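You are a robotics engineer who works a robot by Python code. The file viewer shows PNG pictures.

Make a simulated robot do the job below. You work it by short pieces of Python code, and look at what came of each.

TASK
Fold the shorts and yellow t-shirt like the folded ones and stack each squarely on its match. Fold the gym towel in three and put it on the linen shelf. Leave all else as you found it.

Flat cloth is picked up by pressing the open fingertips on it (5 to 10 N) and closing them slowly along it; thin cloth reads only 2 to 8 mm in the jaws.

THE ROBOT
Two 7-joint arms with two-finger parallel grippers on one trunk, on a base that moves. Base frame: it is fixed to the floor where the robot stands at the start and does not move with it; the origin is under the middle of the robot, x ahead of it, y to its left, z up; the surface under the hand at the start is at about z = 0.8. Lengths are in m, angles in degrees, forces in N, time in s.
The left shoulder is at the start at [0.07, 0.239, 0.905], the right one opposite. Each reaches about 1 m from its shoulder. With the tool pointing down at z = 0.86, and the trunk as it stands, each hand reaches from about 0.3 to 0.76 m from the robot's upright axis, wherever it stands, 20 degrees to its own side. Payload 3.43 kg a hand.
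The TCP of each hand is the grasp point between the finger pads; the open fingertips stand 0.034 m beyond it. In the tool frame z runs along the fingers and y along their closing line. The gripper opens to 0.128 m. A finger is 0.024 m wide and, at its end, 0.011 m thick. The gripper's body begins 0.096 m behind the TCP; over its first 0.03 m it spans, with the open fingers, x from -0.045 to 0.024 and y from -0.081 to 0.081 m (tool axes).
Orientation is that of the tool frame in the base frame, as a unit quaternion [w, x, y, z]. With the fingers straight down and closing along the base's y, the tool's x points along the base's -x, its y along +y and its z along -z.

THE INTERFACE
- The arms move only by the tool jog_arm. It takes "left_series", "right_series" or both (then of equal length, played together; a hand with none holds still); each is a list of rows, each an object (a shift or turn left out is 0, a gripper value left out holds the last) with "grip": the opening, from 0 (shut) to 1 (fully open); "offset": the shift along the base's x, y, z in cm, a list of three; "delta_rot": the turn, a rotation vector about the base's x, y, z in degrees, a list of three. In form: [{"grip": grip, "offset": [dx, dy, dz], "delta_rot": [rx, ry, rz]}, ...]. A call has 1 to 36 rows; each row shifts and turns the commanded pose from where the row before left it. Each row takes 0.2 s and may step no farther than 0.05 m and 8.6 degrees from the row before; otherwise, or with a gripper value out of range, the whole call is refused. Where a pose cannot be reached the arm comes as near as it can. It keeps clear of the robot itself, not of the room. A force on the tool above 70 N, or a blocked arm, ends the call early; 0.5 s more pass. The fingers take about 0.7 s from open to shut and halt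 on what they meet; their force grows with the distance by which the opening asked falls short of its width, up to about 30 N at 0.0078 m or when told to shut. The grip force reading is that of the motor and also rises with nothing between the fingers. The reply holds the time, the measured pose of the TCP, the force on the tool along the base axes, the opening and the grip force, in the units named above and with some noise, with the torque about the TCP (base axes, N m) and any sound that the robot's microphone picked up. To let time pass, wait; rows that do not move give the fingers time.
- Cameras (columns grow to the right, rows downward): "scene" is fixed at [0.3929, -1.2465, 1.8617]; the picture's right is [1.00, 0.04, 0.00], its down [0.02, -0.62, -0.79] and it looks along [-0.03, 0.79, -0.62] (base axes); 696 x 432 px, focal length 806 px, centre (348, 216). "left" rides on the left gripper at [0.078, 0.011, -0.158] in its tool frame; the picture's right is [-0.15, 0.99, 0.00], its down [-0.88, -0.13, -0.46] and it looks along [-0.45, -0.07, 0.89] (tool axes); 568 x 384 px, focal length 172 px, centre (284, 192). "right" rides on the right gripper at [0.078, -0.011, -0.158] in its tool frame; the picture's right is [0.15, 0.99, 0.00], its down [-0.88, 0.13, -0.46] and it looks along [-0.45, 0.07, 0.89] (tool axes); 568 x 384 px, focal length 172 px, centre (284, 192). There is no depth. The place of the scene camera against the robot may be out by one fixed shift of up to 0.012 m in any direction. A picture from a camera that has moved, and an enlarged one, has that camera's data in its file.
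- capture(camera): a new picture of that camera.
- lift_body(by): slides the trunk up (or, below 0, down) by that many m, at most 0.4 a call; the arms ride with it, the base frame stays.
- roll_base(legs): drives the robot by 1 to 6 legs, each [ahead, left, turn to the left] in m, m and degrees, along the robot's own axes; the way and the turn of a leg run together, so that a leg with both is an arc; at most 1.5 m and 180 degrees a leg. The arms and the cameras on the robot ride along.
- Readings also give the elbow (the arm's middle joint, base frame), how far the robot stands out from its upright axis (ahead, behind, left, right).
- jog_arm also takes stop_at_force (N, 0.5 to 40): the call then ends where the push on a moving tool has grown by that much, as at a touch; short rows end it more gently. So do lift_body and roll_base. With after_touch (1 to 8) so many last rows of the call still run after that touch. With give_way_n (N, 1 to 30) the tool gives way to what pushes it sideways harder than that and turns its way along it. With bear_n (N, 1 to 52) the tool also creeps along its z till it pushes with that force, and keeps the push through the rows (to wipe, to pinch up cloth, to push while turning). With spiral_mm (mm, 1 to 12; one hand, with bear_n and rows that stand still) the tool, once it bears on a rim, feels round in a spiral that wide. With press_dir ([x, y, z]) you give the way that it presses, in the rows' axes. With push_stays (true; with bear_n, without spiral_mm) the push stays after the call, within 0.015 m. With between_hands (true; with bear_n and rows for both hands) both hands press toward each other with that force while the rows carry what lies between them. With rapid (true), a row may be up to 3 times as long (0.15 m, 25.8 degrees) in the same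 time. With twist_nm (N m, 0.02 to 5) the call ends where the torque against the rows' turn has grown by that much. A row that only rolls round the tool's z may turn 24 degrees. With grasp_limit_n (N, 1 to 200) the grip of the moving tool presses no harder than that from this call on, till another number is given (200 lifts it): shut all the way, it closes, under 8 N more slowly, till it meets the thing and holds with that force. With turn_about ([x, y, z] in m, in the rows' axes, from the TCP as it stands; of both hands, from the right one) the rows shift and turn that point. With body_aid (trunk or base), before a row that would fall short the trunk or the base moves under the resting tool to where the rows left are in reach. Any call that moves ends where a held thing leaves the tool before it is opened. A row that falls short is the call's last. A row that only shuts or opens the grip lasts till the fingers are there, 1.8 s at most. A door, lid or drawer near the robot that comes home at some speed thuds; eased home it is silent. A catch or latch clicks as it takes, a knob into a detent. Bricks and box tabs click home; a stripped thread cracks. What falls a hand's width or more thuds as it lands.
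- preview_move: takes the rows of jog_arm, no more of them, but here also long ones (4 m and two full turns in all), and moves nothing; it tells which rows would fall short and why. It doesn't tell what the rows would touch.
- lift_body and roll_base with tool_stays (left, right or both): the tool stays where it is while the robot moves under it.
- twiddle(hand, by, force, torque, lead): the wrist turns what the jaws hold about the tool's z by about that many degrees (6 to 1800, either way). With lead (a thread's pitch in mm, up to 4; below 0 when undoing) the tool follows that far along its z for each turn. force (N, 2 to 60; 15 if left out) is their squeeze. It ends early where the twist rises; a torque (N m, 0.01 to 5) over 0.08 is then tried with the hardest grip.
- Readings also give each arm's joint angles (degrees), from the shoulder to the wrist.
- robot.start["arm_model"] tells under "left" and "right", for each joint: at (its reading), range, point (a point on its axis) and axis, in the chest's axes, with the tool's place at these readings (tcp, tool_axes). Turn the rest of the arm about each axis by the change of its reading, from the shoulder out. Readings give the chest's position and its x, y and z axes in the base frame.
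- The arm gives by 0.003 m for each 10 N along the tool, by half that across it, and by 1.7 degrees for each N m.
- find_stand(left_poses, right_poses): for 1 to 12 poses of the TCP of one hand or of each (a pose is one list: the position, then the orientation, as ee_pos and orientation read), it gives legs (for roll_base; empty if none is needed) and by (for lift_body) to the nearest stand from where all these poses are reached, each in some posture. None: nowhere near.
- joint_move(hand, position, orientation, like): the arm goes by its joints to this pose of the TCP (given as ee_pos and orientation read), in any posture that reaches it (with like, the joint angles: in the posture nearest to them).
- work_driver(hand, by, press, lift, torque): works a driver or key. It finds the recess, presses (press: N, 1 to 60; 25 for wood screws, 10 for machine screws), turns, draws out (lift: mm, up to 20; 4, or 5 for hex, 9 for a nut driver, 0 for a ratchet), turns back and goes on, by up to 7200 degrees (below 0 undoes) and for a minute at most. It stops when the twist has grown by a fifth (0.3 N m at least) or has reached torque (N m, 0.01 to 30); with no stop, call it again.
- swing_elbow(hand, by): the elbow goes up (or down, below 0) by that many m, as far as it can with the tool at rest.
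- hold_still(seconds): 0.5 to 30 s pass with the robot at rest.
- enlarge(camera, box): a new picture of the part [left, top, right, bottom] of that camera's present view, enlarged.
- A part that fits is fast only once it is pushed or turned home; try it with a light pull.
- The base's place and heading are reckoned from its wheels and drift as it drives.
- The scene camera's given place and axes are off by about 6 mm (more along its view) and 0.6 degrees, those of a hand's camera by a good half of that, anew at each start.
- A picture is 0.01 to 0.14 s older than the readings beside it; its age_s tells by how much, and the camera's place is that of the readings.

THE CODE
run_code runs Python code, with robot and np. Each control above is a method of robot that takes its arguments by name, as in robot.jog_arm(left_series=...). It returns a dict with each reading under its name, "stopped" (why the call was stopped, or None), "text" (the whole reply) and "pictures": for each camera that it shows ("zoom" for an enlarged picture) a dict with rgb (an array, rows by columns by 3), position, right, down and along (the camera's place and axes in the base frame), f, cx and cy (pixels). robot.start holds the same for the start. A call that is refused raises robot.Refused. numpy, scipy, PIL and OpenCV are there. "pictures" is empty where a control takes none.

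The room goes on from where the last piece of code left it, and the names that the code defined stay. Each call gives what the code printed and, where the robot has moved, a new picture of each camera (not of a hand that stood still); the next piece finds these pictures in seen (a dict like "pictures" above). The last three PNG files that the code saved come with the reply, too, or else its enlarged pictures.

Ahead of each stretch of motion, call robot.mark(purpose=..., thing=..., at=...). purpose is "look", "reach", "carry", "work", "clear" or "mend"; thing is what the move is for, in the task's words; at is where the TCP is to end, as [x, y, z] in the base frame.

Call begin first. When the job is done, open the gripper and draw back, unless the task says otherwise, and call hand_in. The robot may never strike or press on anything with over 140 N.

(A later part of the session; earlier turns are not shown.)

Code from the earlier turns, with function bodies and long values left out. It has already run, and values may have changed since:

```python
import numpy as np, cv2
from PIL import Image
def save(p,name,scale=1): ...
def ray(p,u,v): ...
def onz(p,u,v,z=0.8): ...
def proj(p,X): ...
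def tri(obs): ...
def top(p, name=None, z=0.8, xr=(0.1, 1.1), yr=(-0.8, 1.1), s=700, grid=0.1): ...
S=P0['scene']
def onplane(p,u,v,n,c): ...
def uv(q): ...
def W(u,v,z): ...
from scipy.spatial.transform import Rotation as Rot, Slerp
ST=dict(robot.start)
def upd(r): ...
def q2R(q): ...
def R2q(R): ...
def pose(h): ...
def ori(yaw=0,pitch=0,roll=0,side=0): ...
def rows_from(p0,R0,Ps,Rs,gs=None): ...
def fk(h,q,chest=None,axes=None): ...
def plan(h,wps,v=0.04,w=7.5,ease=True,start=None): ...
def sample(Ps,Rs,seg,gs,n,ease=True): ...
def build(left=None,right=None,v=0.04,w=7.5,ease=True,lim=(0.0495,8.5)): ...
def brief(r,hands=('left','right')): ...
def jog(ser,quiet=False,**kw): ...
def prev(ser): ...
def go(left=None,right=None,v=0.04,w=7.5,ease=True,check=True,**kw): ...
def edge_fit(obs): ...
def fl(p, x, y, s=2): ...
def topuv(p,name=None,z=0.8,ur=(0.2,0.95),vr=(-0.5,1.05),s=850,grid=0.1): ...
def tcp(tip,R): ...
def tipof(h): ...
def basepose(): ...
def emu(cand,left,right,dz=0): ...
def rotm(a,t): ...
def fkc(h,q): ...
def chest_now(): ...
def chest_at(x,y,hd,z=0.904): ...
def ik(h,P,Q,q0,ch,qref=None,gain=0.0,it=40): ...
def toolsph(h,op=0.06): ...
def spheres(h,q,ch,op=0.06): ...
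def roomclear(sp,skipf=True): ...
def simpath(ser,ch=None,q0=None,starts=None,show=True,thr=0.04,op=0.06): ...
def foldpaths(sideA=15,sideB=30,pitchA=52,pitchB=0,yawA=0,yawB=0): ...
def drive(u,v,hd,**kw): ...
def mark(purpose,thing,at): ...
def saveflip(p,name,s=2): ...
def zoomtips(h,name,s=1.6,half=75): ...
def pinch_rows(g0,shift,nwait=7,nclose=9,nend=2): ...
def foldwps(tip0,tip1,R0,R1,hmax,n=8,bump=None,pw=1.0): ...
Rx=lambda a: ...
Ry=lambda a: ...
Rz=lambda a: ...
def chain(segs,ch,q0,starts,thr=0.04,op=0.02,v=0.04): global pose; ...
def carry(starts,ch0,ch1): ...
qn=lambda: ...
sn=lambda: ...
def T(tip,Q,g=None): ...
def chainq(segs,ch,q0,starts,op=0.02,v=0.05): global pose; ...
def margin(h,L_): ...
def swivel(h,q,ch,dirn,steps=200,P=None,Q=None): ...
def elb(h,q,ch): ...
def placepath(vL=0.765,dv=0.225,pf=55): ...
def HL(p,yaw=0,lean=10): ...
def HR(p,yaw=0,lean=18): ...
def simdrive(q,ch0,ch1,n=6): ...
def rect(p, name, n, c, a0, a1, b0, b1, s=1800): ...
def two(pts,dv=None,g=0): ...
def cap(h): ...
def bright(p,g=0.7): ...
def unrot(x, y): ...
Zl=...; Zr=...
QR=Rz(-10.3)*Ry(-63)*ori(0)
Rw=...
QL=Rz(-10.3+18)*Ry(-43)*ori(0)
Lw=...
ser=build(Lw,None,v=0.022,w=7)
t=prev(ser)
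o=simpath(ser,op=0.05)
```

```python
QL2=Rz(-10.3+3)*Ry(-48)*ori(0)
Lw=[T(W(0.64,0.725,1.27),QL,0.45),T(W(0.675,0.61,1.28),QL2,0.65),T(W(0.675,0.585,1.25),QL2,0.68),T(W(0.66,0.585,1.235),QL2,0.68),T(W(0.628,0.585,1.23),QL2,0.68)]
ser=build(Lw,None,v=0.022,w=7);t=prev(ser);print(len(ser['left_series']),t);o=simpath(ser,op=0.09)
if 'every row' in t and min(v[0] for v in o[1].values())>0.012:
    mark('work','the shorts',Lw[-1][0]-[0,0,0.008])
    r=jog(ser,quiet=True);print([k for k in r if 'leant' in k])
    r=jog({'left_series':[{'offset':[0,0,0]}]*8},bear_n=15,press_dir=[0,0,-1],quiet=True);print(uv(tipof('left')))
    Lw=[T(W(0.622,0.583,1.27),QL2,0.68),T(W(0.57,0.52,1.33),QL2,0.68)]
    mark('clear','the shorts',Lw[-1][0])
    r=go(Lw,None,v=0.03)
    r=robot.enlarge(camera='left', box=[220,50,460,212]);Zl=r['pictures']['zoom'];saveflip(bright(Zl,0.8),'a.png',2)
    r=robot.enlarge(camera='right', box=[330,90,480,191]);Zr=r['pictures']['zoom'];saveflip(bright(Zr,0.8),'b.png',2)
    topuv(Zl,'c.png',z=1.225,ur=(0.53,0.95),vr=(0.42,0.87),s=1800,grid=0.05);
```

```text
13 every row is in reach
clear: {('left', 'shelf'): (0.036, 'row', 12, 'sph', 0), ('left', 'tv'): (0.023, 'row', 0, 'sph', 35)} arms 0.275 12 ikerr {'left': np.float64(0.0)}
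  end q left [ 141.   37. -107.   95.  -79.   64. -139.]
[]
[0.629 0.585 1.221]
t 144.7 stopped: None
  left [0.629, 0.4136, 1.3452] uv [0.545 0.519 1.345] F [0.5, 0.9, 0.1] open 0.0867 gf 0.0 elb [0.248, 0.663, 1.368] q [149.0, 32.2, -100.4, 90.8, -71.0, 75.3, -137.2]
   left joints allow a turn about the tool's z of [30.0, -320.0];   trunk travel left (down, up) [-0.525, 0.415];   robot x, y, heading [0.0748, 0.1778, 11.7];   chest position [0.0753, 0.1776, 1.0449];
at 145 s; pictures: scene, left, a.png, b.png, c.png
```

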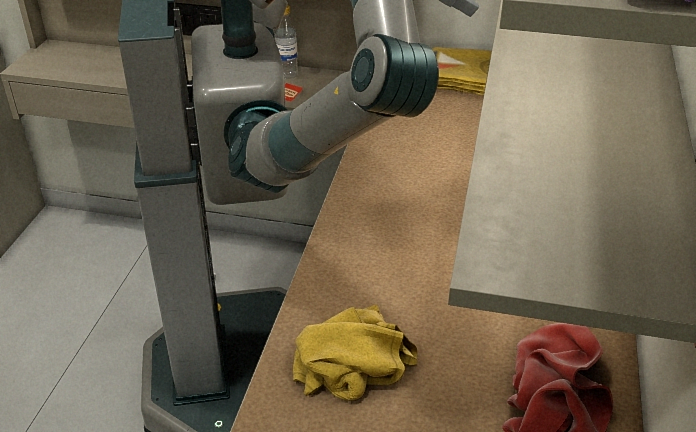

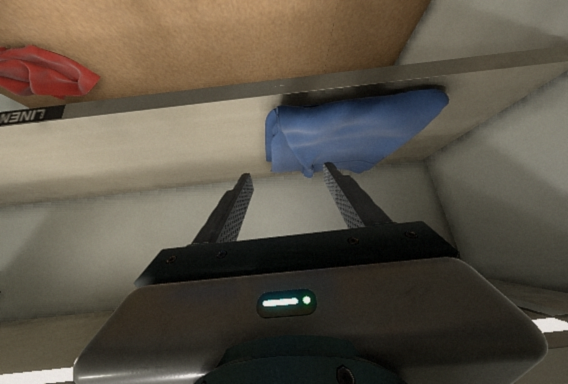

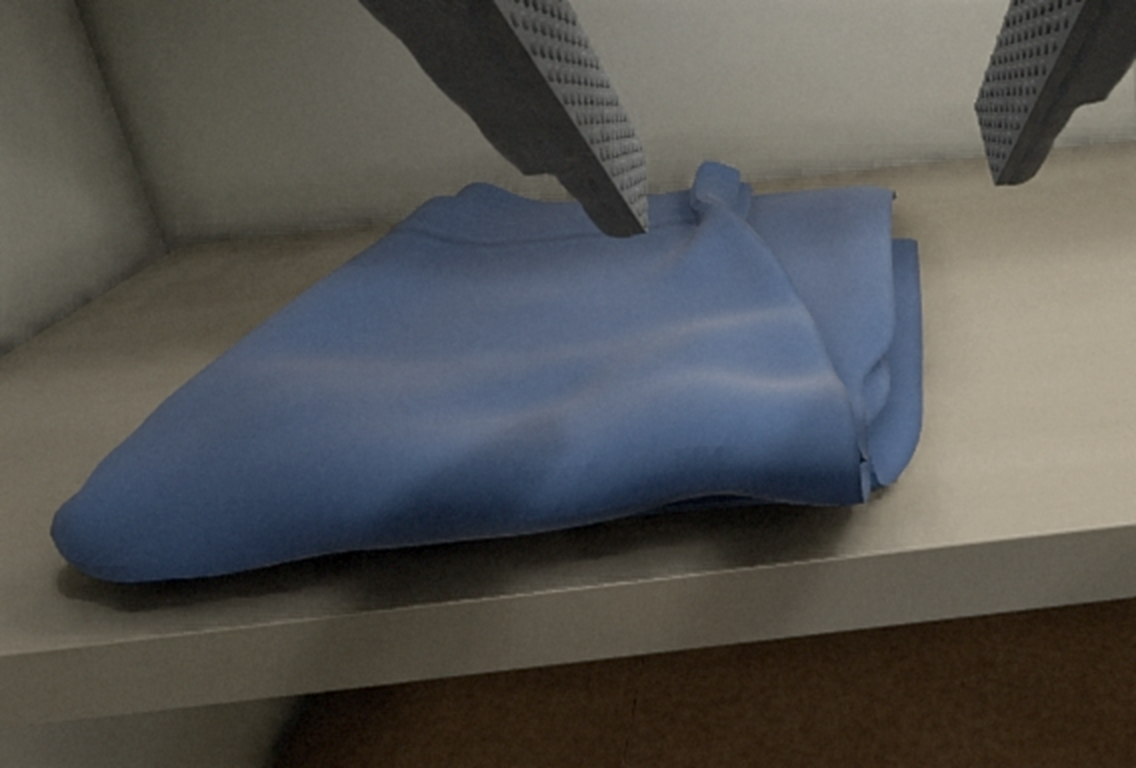

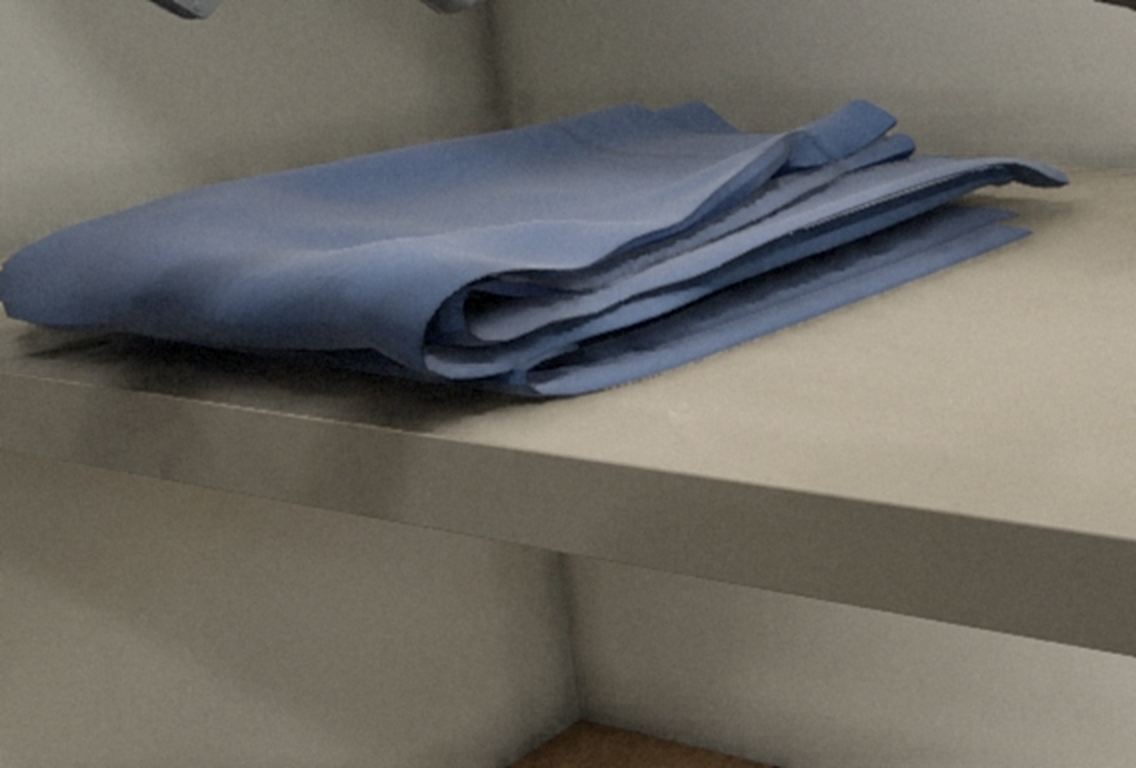

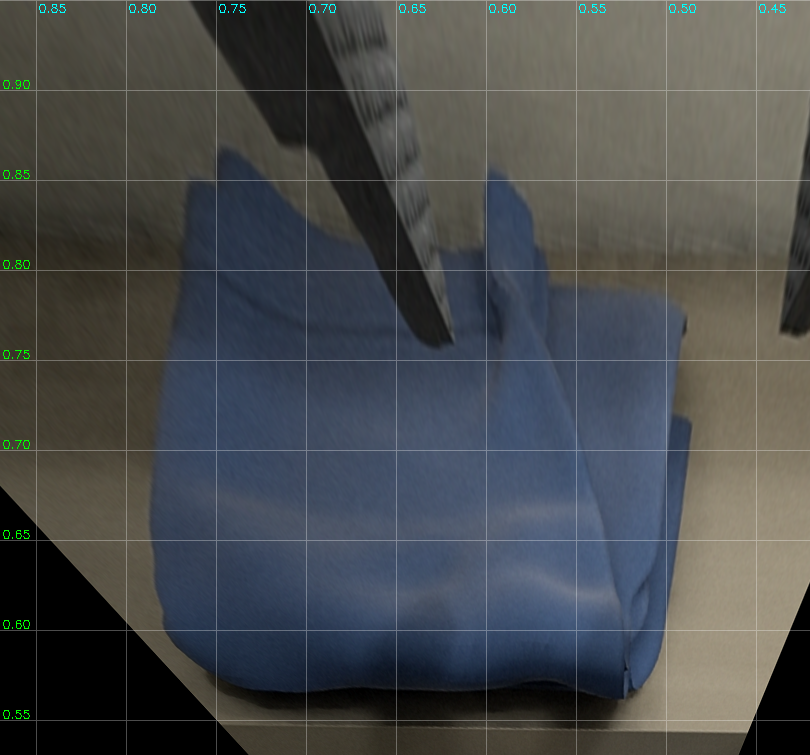

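```python
for nm,a,b in [('FR nose',(425,350),(862,478)),('FR bottom',(455,378),(864,502)),('match FR',(530,393),(885,485)),('FR top',(500,272),(843,385)),('waist knob',(895,120),(739,172)),('knob2',(914,145),(750,185)),('waist L',(630,104),(435,197)),('waist L2',(697,102),(475,183)),('hem',(1068,182),(896,195)),('match leg',(1030,232),(917,240)),('FL',(0,280),(52,530))]:
    X,res=tri([(Zr,*fl(Zr,*a)),(Zl,*fl(Zl,*b))]);print(nm,uv(X),np.round(res,4))
print('shelf edge',uv(onz(Zl,*fl(Zl,600,587),1.189)),'wall',uv(onz(Zl,*fl(Zl,900,165),1.189)))
```

```text
FR nose [0.577 0.523 1.219] [0. 0.]
FR bottom [0.583 0.523 1.207] [0.001 0.001]
match FR [0.599 0.516 1.197] [0.001 0.001]
FR top [0.602 0.526 1.234] [0. 0.]
waist knob [0.81  0.572 1.235] [0.003 0.003]
knob2 [0.816 0.568 1.223] [0.002 0.002]
waist L [0.811 0.742 1.242] [0.003 0.003]
waist L2 [0.839 0.732 1.237] [0.003 0.003]
hem [0.817 0.484 1.206] [0.002 0.002]
match leg [0.781 0.478 1.194] [0.002 0.002]
FL [0.594 0.775 1.223] [0.001 0.001]
shelf edge [0.58  0.608 1.189] wall [0.902 0.472 1.189]
at 145 s; pictures: none, as the robot has not moved
```

```python
QL3=Rz(-10.3-1)*Ry(-52)*ori(0)
Lw=[T(W(0.555,0.62,1.27),QL3,0.95),T(W(0.56,0.64,1.224),QL3,0.95),T(W(0.602,0.64,1.223),QL3,0.95)]
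ser=build(Lw,None,v=0.02,w=7);t=prev(ser);print(len(ser['left_series']),t);o=simpath(ser,op=0.12)
print([elb('left',a[0],chest_now()) for a in o[0]['left']][::2])
```

```text
12 every row is in reach
clear: {('left', 'shelf'): (0.028, 'row', 10, 'sph', 0), ('left', 'tv'): (-0.028, 'row', 8, 'sph', 35), ('left', 'board'): (0.032, 'row', 8, 'sph', 35)} arms 0.233 0 ikerr {'left': np.float64(0.0)}
  end q left [ 138.   47. -104.   99.  -81.   62. -146.]
[array([0.123, 0.706, 1.362]), array([0.105, 0.737, 1.338]), array([0.089, 0.763, 1.314]), array([0.077, 0.783, 1.29 ]), array([0.071, 0.798, 1.269]), array([0.094, 0.791, 1.273])]
at 145 s; pictures: scene
```

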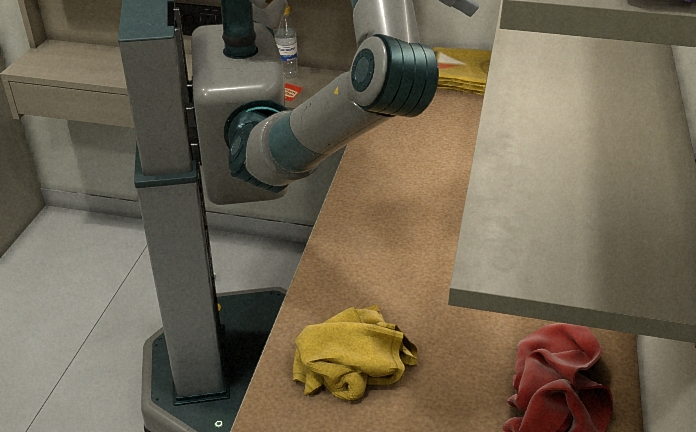

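```python
mark('work','the shorts',Lw[-1][0])
r=drive(0.03,0.08,9,tool_stays='left')
ser=build(Lw,None,v=0.02,w=7);t=prev(ser);print(len(ser['left_series']),t);o=simpath(ser,op=0.12)
print([elb('left',a[0],chest_now()) for a in o[0]['left']][::2])
r=robot.enlarge(camera='left', box=[220,50,460,212]);Zl=r['pictures']['zoom']
topuv(Zl,'c.png',z=1.225,ur=(0.53,0.95),vr=(0.42,0.87),s=1800,grid=0.05);
```

```text
t 147.7 stopped: None
  left [0.6282, 0.4156, 1.3456] uv [0.544 0.521 1.346] F [0.5, 0.7, -0.1] open 0.0867 gf 0.1 elb [0.222, 0.607, 1.329] q [147.0, 41.3, -102.4, 85.2, -72.3, 77.6, -149.7]
  right [0.488, -0.0475, 1.3192] uv [0.489 0.041 1.319] F [2.7, -0.6, -2.1] open 0.0646 gf 0.0 elb [0.357, -0.389, 1.336] q [148.4, 42.7, -75.6, 122.5, -81.3, 102.9, -86.3]
   trunk travel left (down, up) [-0.525, 0.415];   robot x, y, heading [0.0425, 0.0761, 9.0];   chest position [0.0434, 0.0749, 1.0447];
base uv [0.028 0.082 0.   ]
12 every row is in reach
clear: {('left', 'shelf'): (0.028, 'row', 10, 'sph', 0)} arms 0.329 0 ikerr {'left': np.float64(0.0)}
  end q left [ 135.   54. -102.   88.  -78.   65. -163.]
[array([0.108, 0.644, 1.323]), array([0.092, 0.668, 1.299]), array([0.077, 0.688, 1.274]), array([0.065, 0.704, 1.251]), array([0.059, 0.716, 1.228]), array([0.084, 0.71 , 1.233])]
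at 148 s; pictures: scene, right, c.png
```

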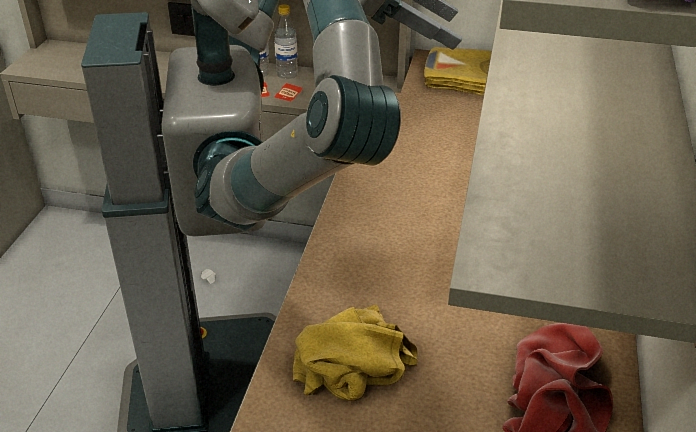

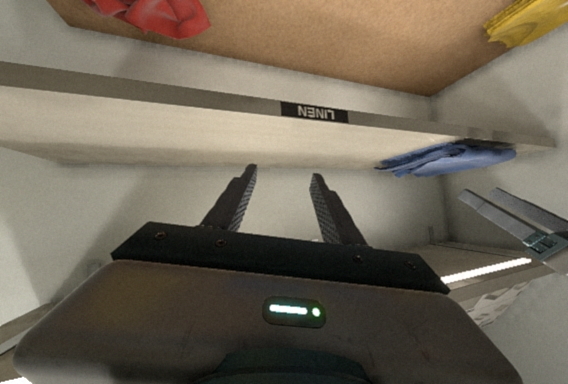

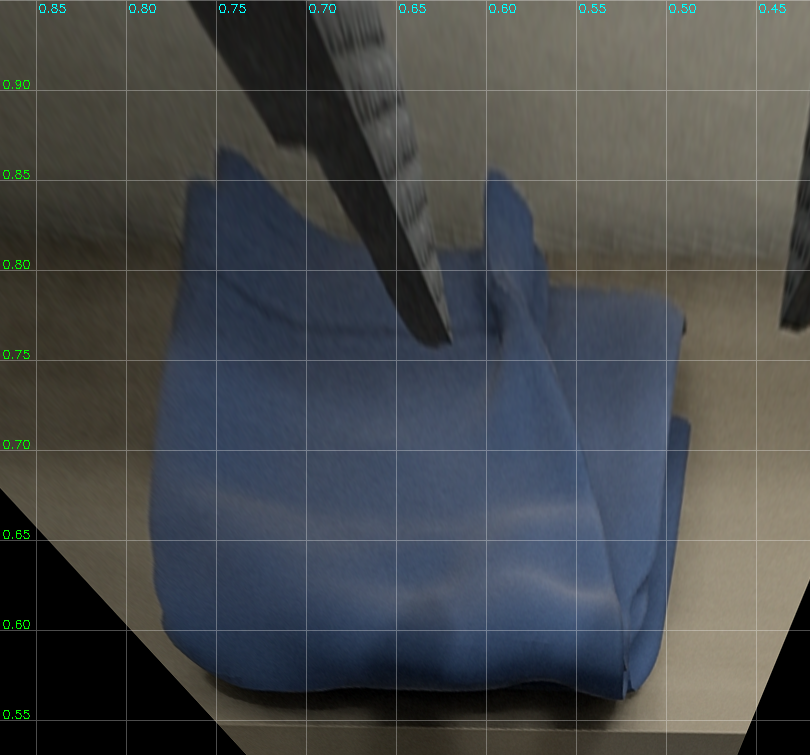

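```python
r=jog(ser)
r=robot.enlarge(camera='right', box=[370,120,530,200]);saveflip(bright(r['pictures']['zoom'],0.8),'c.png',1.6)
Lw=[T(W(0.575,0.635,1.235),QL3,0.95),T(W(0.54,0.52,1.33),QL3,0.9)]
mark('clear','the shorts',Lw[-1][0])
r=go(Lw,None,v=0.03)
r=robot.enlarge(camera='left', box=[220,50,460,212]);Zl=r['pictures']['zoom'];saveflip(bright(Zl,0.8),'a.png',2)
r=robot.enlarge(camera='right', box=[370,120,530,200]);Zr=r['pictures']['zoom'];saveflip(bright(Zr,0.8),'b.png',2)
```

```text
t 151.2 stopped: None
  left [0.6803, 0.5276, 1.2436] uv [0.575 0.641 1.244] F [-1.5, 0.7, 1.0] open 0.1216 gf 0.1 elb [0.215, 0.678, 1.239] q [136.1, 54.4, -103.9, 88.8, -77.8, 64.1, -163.3]
   left joints allow a turn about the tool's z of [10.0, -350.0];   trunk travel left (down, up) [-0.525, 0.415];   robot x, y, heading [0.0425, 0.0761, 9.0];   chest position [0.0434, 0.0751, 1.0455];
t 154.2 stopped: None
  left [0.5992, 0.4188, 1.3511] uv [0.515 0.519 1.351] F [-0.2, 1.5, 0.4] open 0.1158 gf 0.1 elb [0.197, 0.635, 1.311] q [148.2, 46.9, -100.1, 92.1, -73.1, 74.5, -150.3]
   left joints allow a turn about the tool's z of [20.0, -330.0];   trunk travel left (down, up) [-0.525, 0.415];   robot x, y, heading [0.0425, 0.0761, 9.0];   chest position [0.0435, 0.0748, 1.0447];
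at 154 s; pictures: scene, left, c.png, a.png, b.png
```

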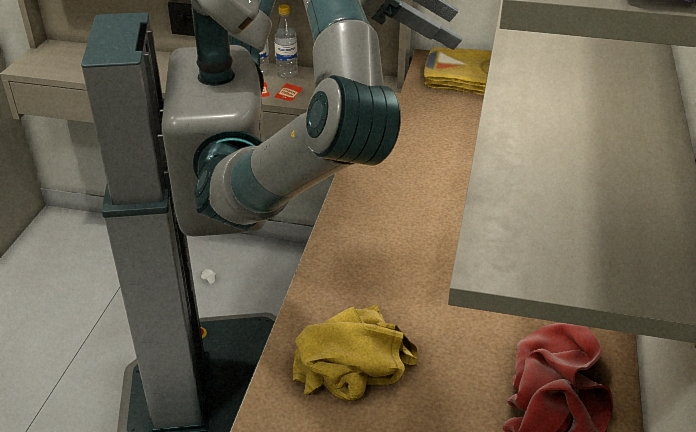

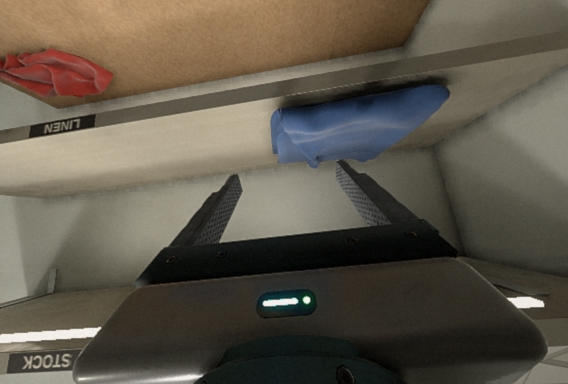

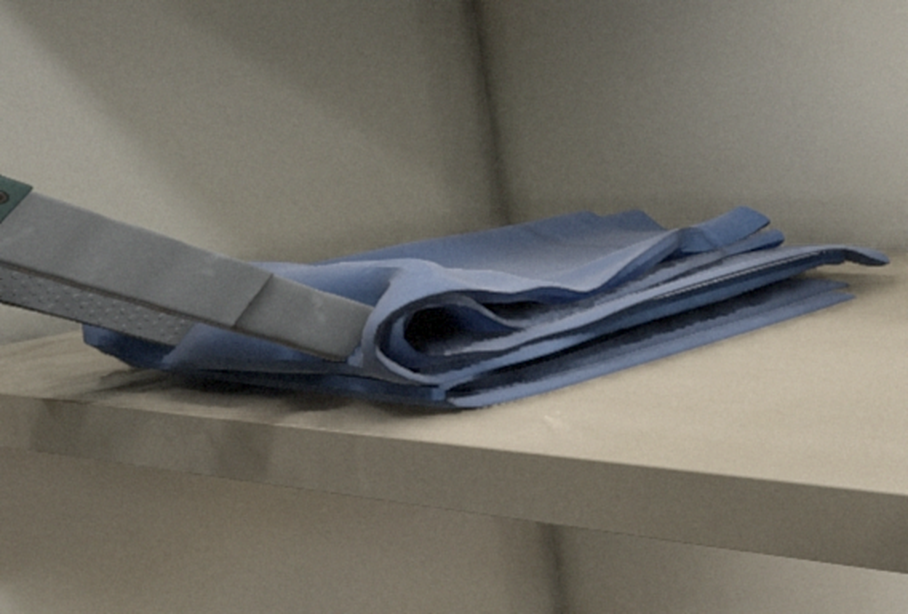

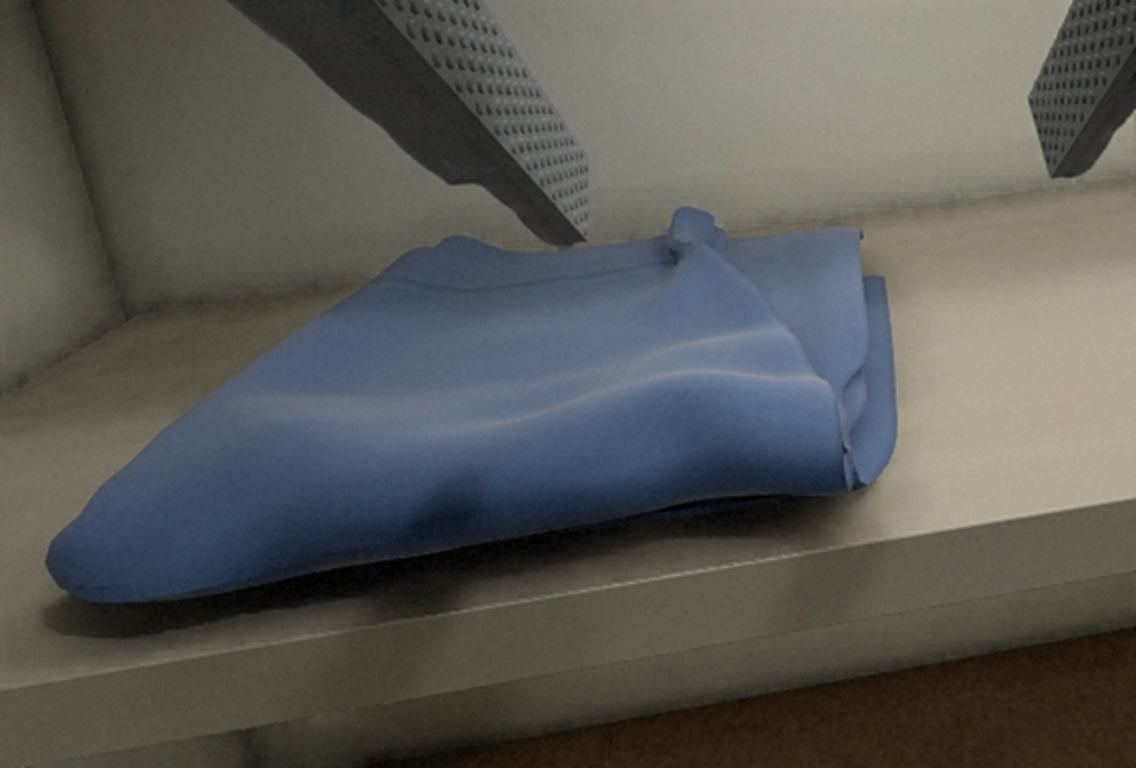

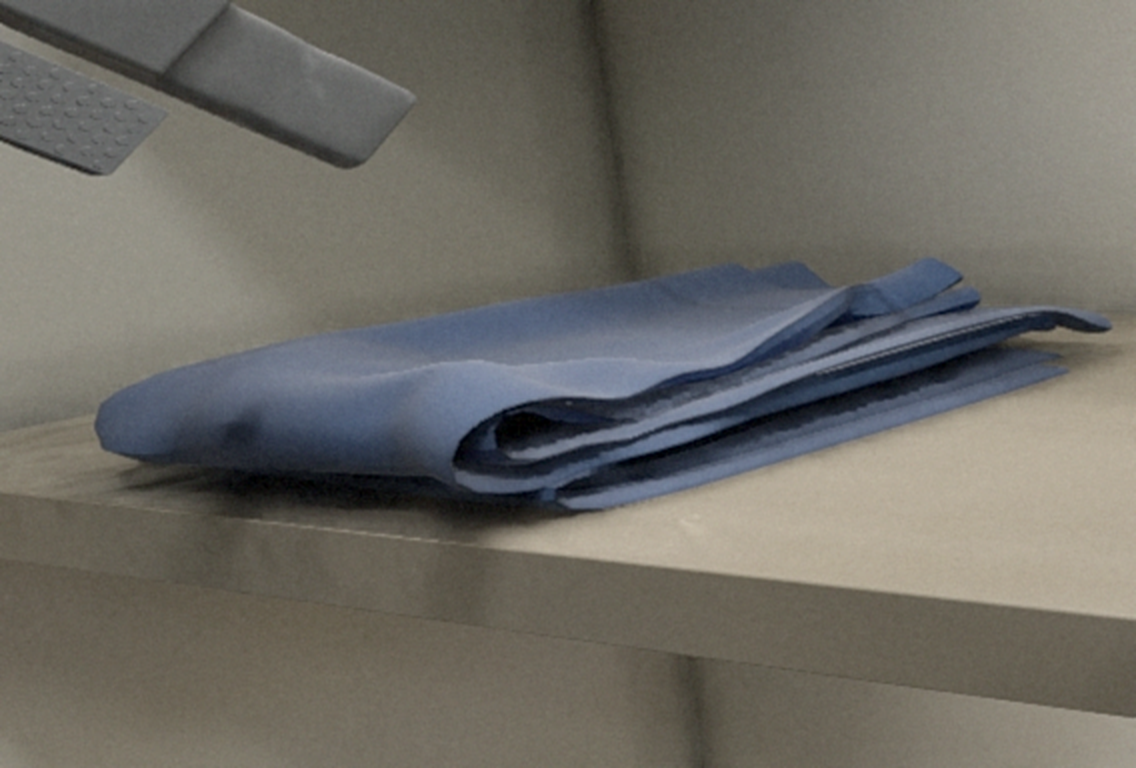

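```python
r=robot.enlarge(camera='scene', box=[280,298,432,405]);Zs=r['pictures']['zoom'];save(bright(Zs,0.85),'a.png',2)
print(uv(onz(S,355,355,0.83)))
```

```text
[ 0.418 -0.243  0.83 ]
at 154 s; pictures: a.png
```

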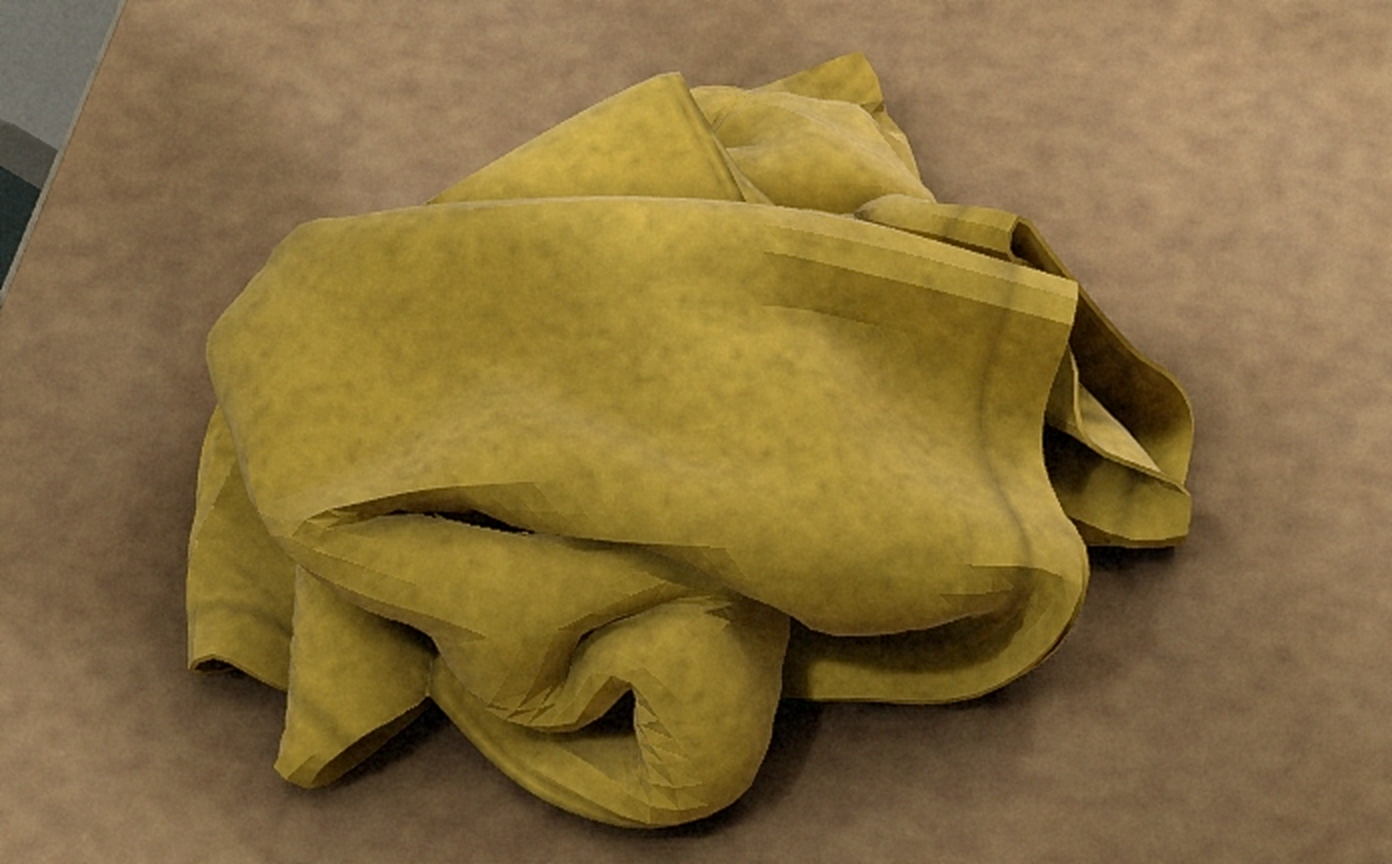

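```python
def O(yaw=0,pitch=0,roll=0,side=0): return ori(yaw-10.3,pitch,roll,side)
mark('reach','the yellow t-shirt',W(0.42,-0.12,0.95))
b=W(-0.04,-0.15,0);ch1=chest_at(b[0],b[1],-10.3,1.045);simdrive(qn(),chest_now(),ch1)
r=drive(-0.04,-0.15,-10.3)
Lw=[T(W(0.47,0.05,1.15),O(0,25),0.6),T(W(0.46,-0.08,0.97),O(0,0),0.5)]
Rw=[T(W(0.44,-0.37,1.13),O(0,25),0.5),T(W(0.45,-0.36,0.97),O(0,0),0.5)]
ser=build(Lw,Rw);t=prev(ser);print(t);o=simpath(ser)
if 'every row' in t and o[2]>0.01 and min(v[0] for v in o[1].values())>0.012: r=jog(ser)
```

```text
drive {}
t 156.4 stopped: None
  left [0.5725, 0.0004, 1.3515] uv [0.563 0.103 1.351] F [0.8, 0.9, 0.6] open 0.1158 gf 0.0 elb [0.267, 0.34, 1.311] q [148.3, 46.9, -100.1, 92.2, -73.1, 74.5, -150.2]
  right [0.3126, -0.4025, 1.3193] uv [ 0.38  -0.34   1.319] F [2.6, -1.4, -1.9] open 0.0646 gf 0.2 elb [0.075, -0.679, 1.336] q [148.4, 42.7, -75.6, 122.5, -81.3, 102.9, -86.3]
   trunk travel left (down, up) [-0.525, 0.415];   robot x, y, heading [-0.0654, -0.1358, -10.6];   chest position [-0.0652, -0.138, 1.0447];
base uv [-0.04  -0.145  0.   ]
every row is in reach
clear: {} arms 0.114 11 ikerr {'left': np.float64(0.0), 'right': np.float64(0.0)}
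  end q left [ 131.   23. -112.  109.  -55.   76. -106.]
  end q right [ 115.   45.  -91.  116.  -66.   97. -108.]
t 160.2 stopped: None
  left [0.4396, -0.1596, 1.0044] uv [ 0.461 -0.078  1.004] F [-0.2, 0.4, -0.3] open 0.0646 gf 0.0 elb [0.379, 0.169, 1.303] q [131.2, 23.6, -111.8, 109.5, -55.1, 76.5, -105.5]
  right [0.3787, -0.4344, 1.0036] uv [ 0.45  -0.36   1.004] F [0.3, -0.5, -0.2] open 0.0646 gf 0.0 elb [0.196, -0.715, 1.183] q [115.0, 45.1, -89.8, 117.0, -66.3, 97.6, -106.9]
   left joints allow a turn about the tool's z of [80.0, -310.0];   right joints allow a turn about the tool's z of [300.0, -70.0];   trunk travel left (down, up) [-0.525, 0.415];   robot x, y, heading [-0.0654, -0.1357, -10.5];   chest position [-0.0635, -0.1385, 1.0454];
at 160 s; pictures: scene, right, left
```

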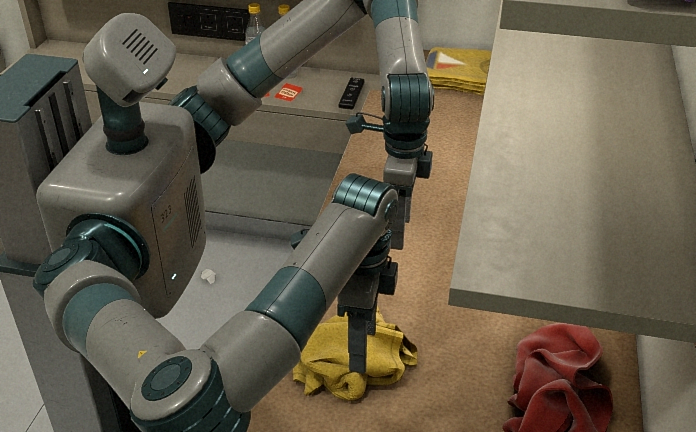

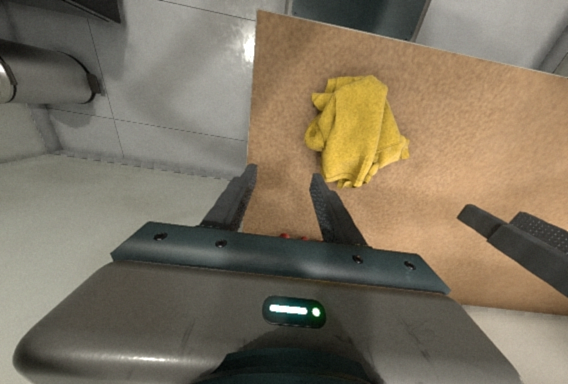

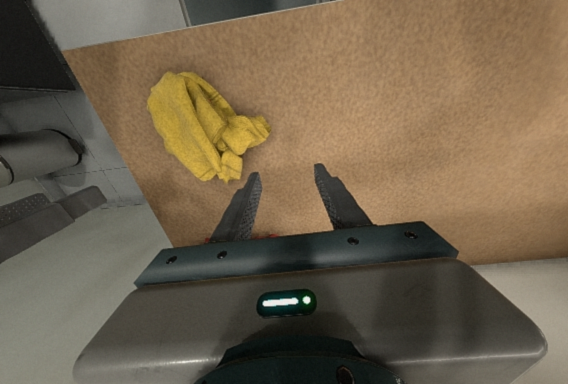

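```python
def zoom(cam,cx,cy,half,name=None,s=2,flip=None,g=0.85):
    asp=0.676 if cam!='scene' else 0.62
    Wd,H=(568,384) if cam!='scene' else (696,432)
    hx=int(half);hy=int(round(half*asp));cx=int(min(max(cx,hx),Wd-hx));cy=int(min(max(cy,hy),H-hy))
    z=robot.enlarge(camera=cam,box=[cx-hx,cy-hy,cx+hx,cy+hy])['pictures']['zoom']
    flip=(cam!='scene') if flip is None else flip
    z=dict(z);z['flip']=flip;z['s']=s
    if name: (saveflip if flip else save)(bright(z,g),name,s)
    return z
def px(z,x,y): return (z,)+(fl(z,x,y,z['s']) if z['flip'] else (x/z['s'],y/z['s']))
ZL=zoom('left',210,127,90,'a.png');ZR=zoom('right',358,131,88,'b.png')
```

```text
at 160 s; pictures: a.png, b.png
```

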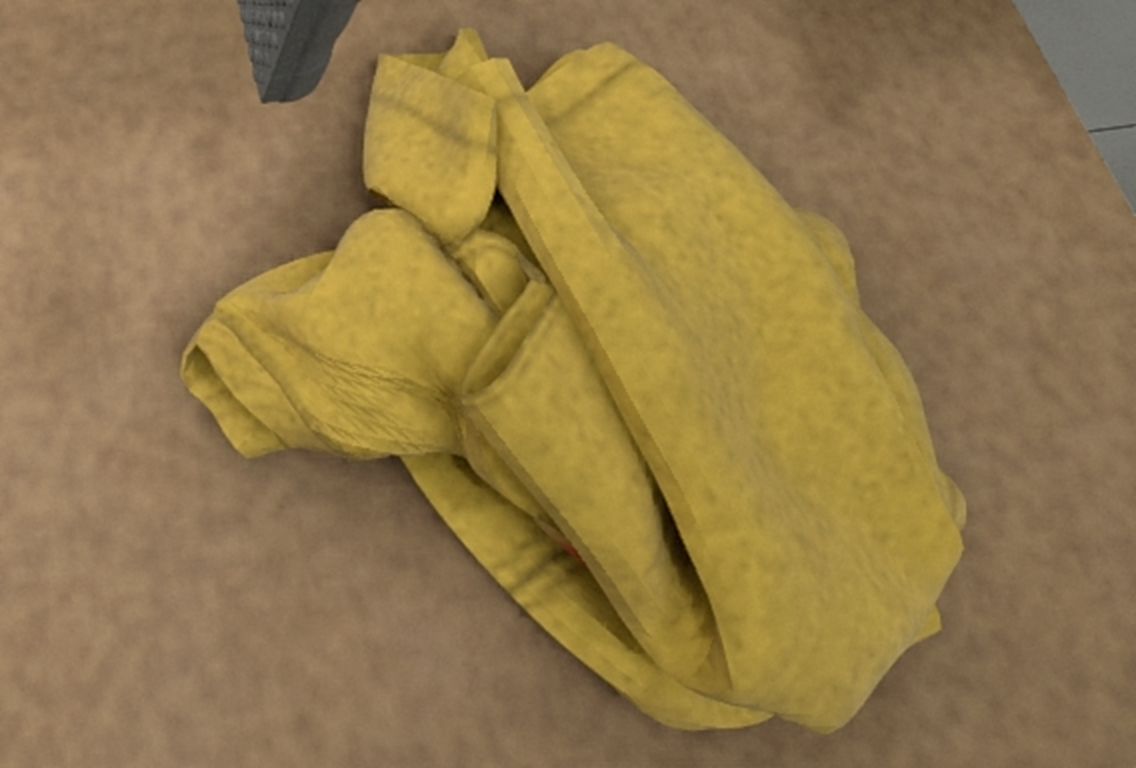

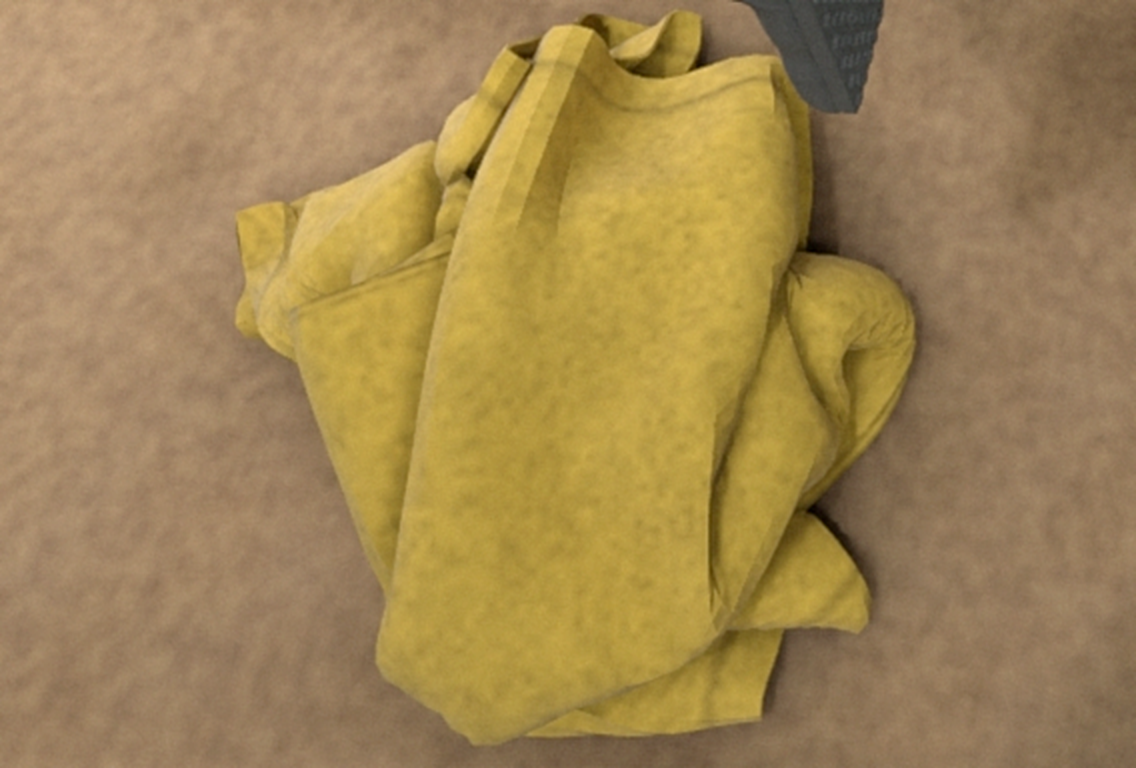

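```python
Zs=dict(Zs);Zs['flip']=False;Zs['s']=2
def tr(*obs):
    X,res=tri([px(*o) for o in obs]);return np.round(uv(X),3),np.round(res,4)
print('cuff1 far corner',tr((ZL,182,355),(ZR,236,213)),tr((ZL,182,355),(ZR,236,213),(Zs,865,55)))
print('cuff1 near',tr((ZL,245,457),(ZR,238,325)))
print('cuff1 c',tr((ZL,215,308),(ZR,283,202)))
print('peak',tr((ZL,465,403),(ZR,293,315)),tr((ZL,465,403),(ZR,293,315),(Zs,678,73)))
print('cuff2 corner',tr((ZR,762,720),(Zs,190,668)),tr((ZR,762,720),(ZL,941,627)))
print('point',tr((ZR,860,632),(Zs,277,768)))
print('hem',tr((ZR,590,30),(ZL,508,60)))
a=topuv(ZL,z=0.81,ur=(0.27,0.58),vr=(-0.38,-0.04),s=2000,grid=0.05);b=topuv(ZR,z=0.81,ur=(0.27,0.58),vr=(-0.38,-0.04),s=2000,grid=0.05)
Image.fromarray(np.hstack([a,b])).save('a.png')
```

```text
cuff1 far corner (array([ 0.43 , -0.098,  0.811]), array([0.003, 0.003])) (array([ 0.429, -0.098,  0.812]), array([0.002, 0.004, 0.002]))
cuff1 near (array([ 0.398, -0.112,  0.806]), array([0.002, 0.002]))
cuff1 c (array([ 0.439, -0.111,  0.811]), array([0.001, 0.001]))
peak (array([ 0.4  , -0.164,  0.86 ]), array([0.001, 0.001])) (array([ 0.399, -0.164,  0.862]), array([0.001, 0.002, 0.002]))
cuff2 corner (array([ 0.324, -0.301,  0.806]), array([0., 0.])) (array([ 0.323, -0.3  ,  0.802]), array([0., 0.]))
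point (array([ 0.348, -0.323,  0.806]), array([0.001, 0.001]))
hem (array([ 0.495, -0.21 ,  0.851]), array([0.001, 0.001]))
at 160 s; pictures: a.png
```

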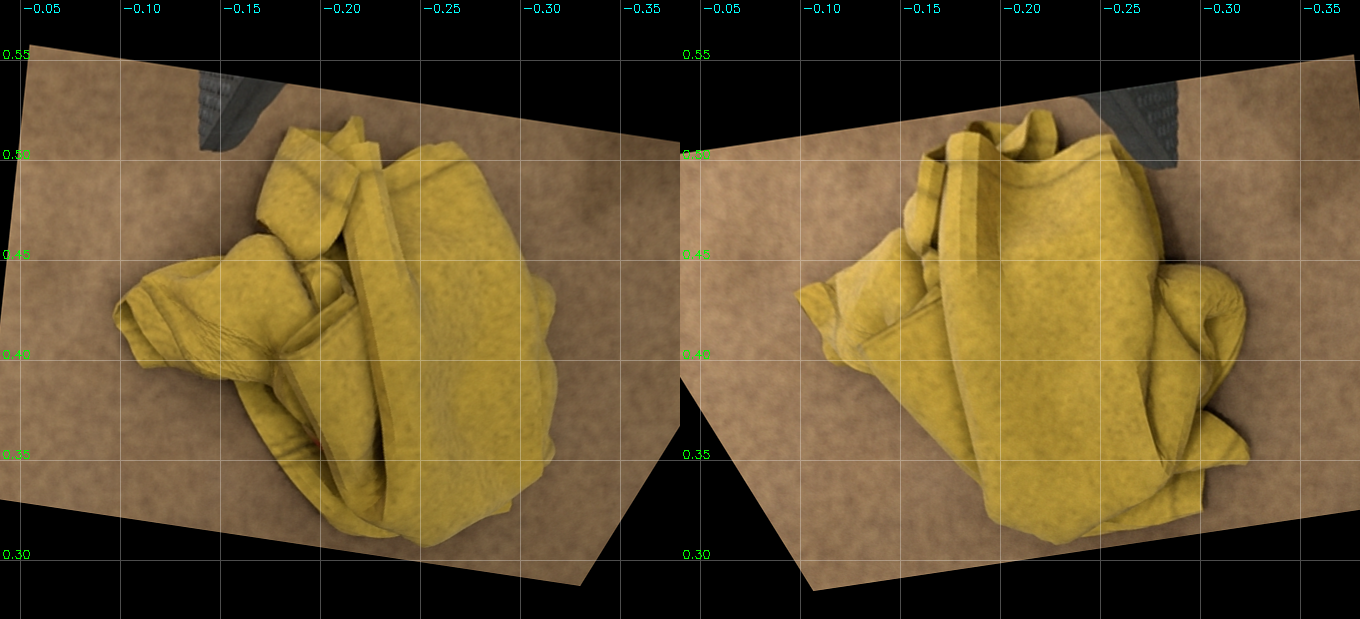

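```python
QR=O(0,0,0,25)*Rot.identity();QR=Rz(-10.3)*Rx(25)*ori(-90)
QL=Rz(-10.3)*Rx(-25)*ori(90)
QR=O(0,18)
Lw=[T(W(0.415,-0.085,0.86),O(0,0,0,-20),0.55)]
Rw=[T(W(0.32,-0.32,0.85),O(0,10,0,15),0.35)]
ser=build(Lw,Rw);t=prev(ser);print(t);o=simpath(ser)
if 'every row' in t and o[2]>0.01 and min(v[0] for v in o[1].values())>0.012:
    r=jog(ser)
    ZL=zoom('left',260,150,80,'a.png');ZR=zoom('right',330,165,90,'b.png')
```

```text
right hand would fall short: row 5, 6 (row 5: joint 4 at its end (1 is at the shoulder); short by 0.032 m and 3.0 degrees; the last pose is in reach with the trunk moved by -0.15 m; with body_aid the robot looks for a place from which the rows are in reach)
clear: {} arms 0.12 0 ikerr {'left': np.float64(0.0), 'right': np.float64(0.089)}
  end q left [ 121.   36. -116.  128.  -71.   51.  -97.]
  end q right [110.  57. -97. 144. -85.  71. -88.]
at 160 s; pictures: scene
```

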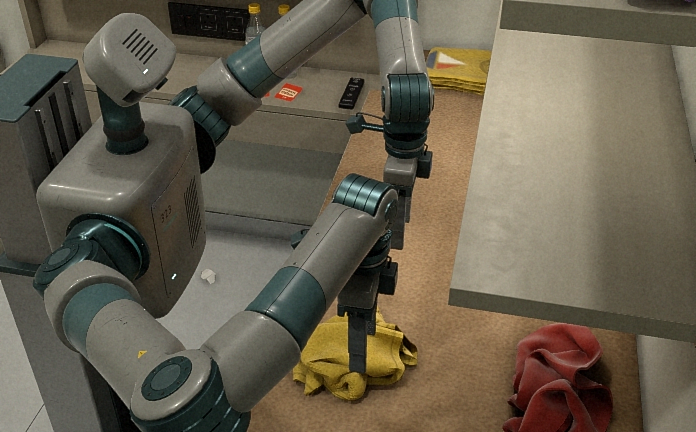

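```python
r=drive(-0.14,-0.145,-10.3,tool_stays='both')
Lw=[T(W(0.415,-0.085,0.86),O(0,0,0,-20),0.55)]
Rw=[T(W(0.32,-0.32,0.85),O(0,5,0,15),0.35)]
ser=build(Lw,Rw);t=prev(ser);print(t);o=simpath(ser)
if 'every row' in t and o[2]>0.01 and min(v[0] for v in o[1].values())>0.012:
    r=jog(ser)
    ZL=zoom('left',260,150,80,'a.png');ZR=zoom('right',330,165,90,'b.png')
```

```text
t 162.9 stopped: None
  left [0.4429, -0.1611, 1.0037] uv [ 0.465 -0.079  1.004] F [-0.4, 0.1, -0.5] open 0.0646 gf 0.0 elb [0.312, 0.152, 1.272] q [124.9, 19.3, -112.3, 90.4, -57.1, 82.0, -117.7]
  right [0.3818, -0.4356, 1.0031] uv [ 0.454 -0.36   1.003] F [-0.3, 0.2, -0.4] open 0.0646 gf 0.1 elb [0.141, -0.668, 1.176] q [111.8, 39.2, -91.3, 98.5, -71.6, 99.4, -119.7]
   trunk travel left (down, up) [-0.526, 0.414];   robot x, y, heading [-0.1636, -0.1177, -10.3];   chest position [-0.1576, -0.1204, 1.0451];
base uv [-0.14  -0.145  0.   ]
every row is in reach
clear: {} arms 0.12 0 ikerr {'left': np.float64(0.0), 'right': np.float64(0.0)}
  end q left [ 115.   34. -113.  111.  -66.   57. -112.]
  end q right [ 101.   54.  -91.  134.  -82.   76. -101.]
t 165.6 stopped: None
  left [0.3952, -0.146, 0.8922] uv [ 0.415 -0.073  0.892] F [0.1, 0.4, -0.4] open 0.0707 gf 0.0 elb [0.326, 0.255, 1.19] q [114.7, 34.3, -112.4, 111.3, -66.1, 57.1, -111.9]
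  right [0.2535, -0.3799, 0.8826] uv [ 0.317 -0.328  0.883] F [0.1, -0.2, -0.5] open 0.0464 gf 0.0 elb [0.0731, -0.738, 1.098] q [100.9, 54.0, -90.7, 134.0, -82.2, 76.1, -100.2]
   left joints allow a turn about the tool's z of [60.0, -310.0];   right joints allow a turn about the tool's z of [270.0, -70.0];   trunk travel left (down, up) [-0.526, 0.414];   robot x, y, heading [-0.1636, -0.1177, -10.3];   chest position [-0.1585, -0.1201, 1.0456];
at 166 s; pictures: scene, right, left, a.png, b.png
```

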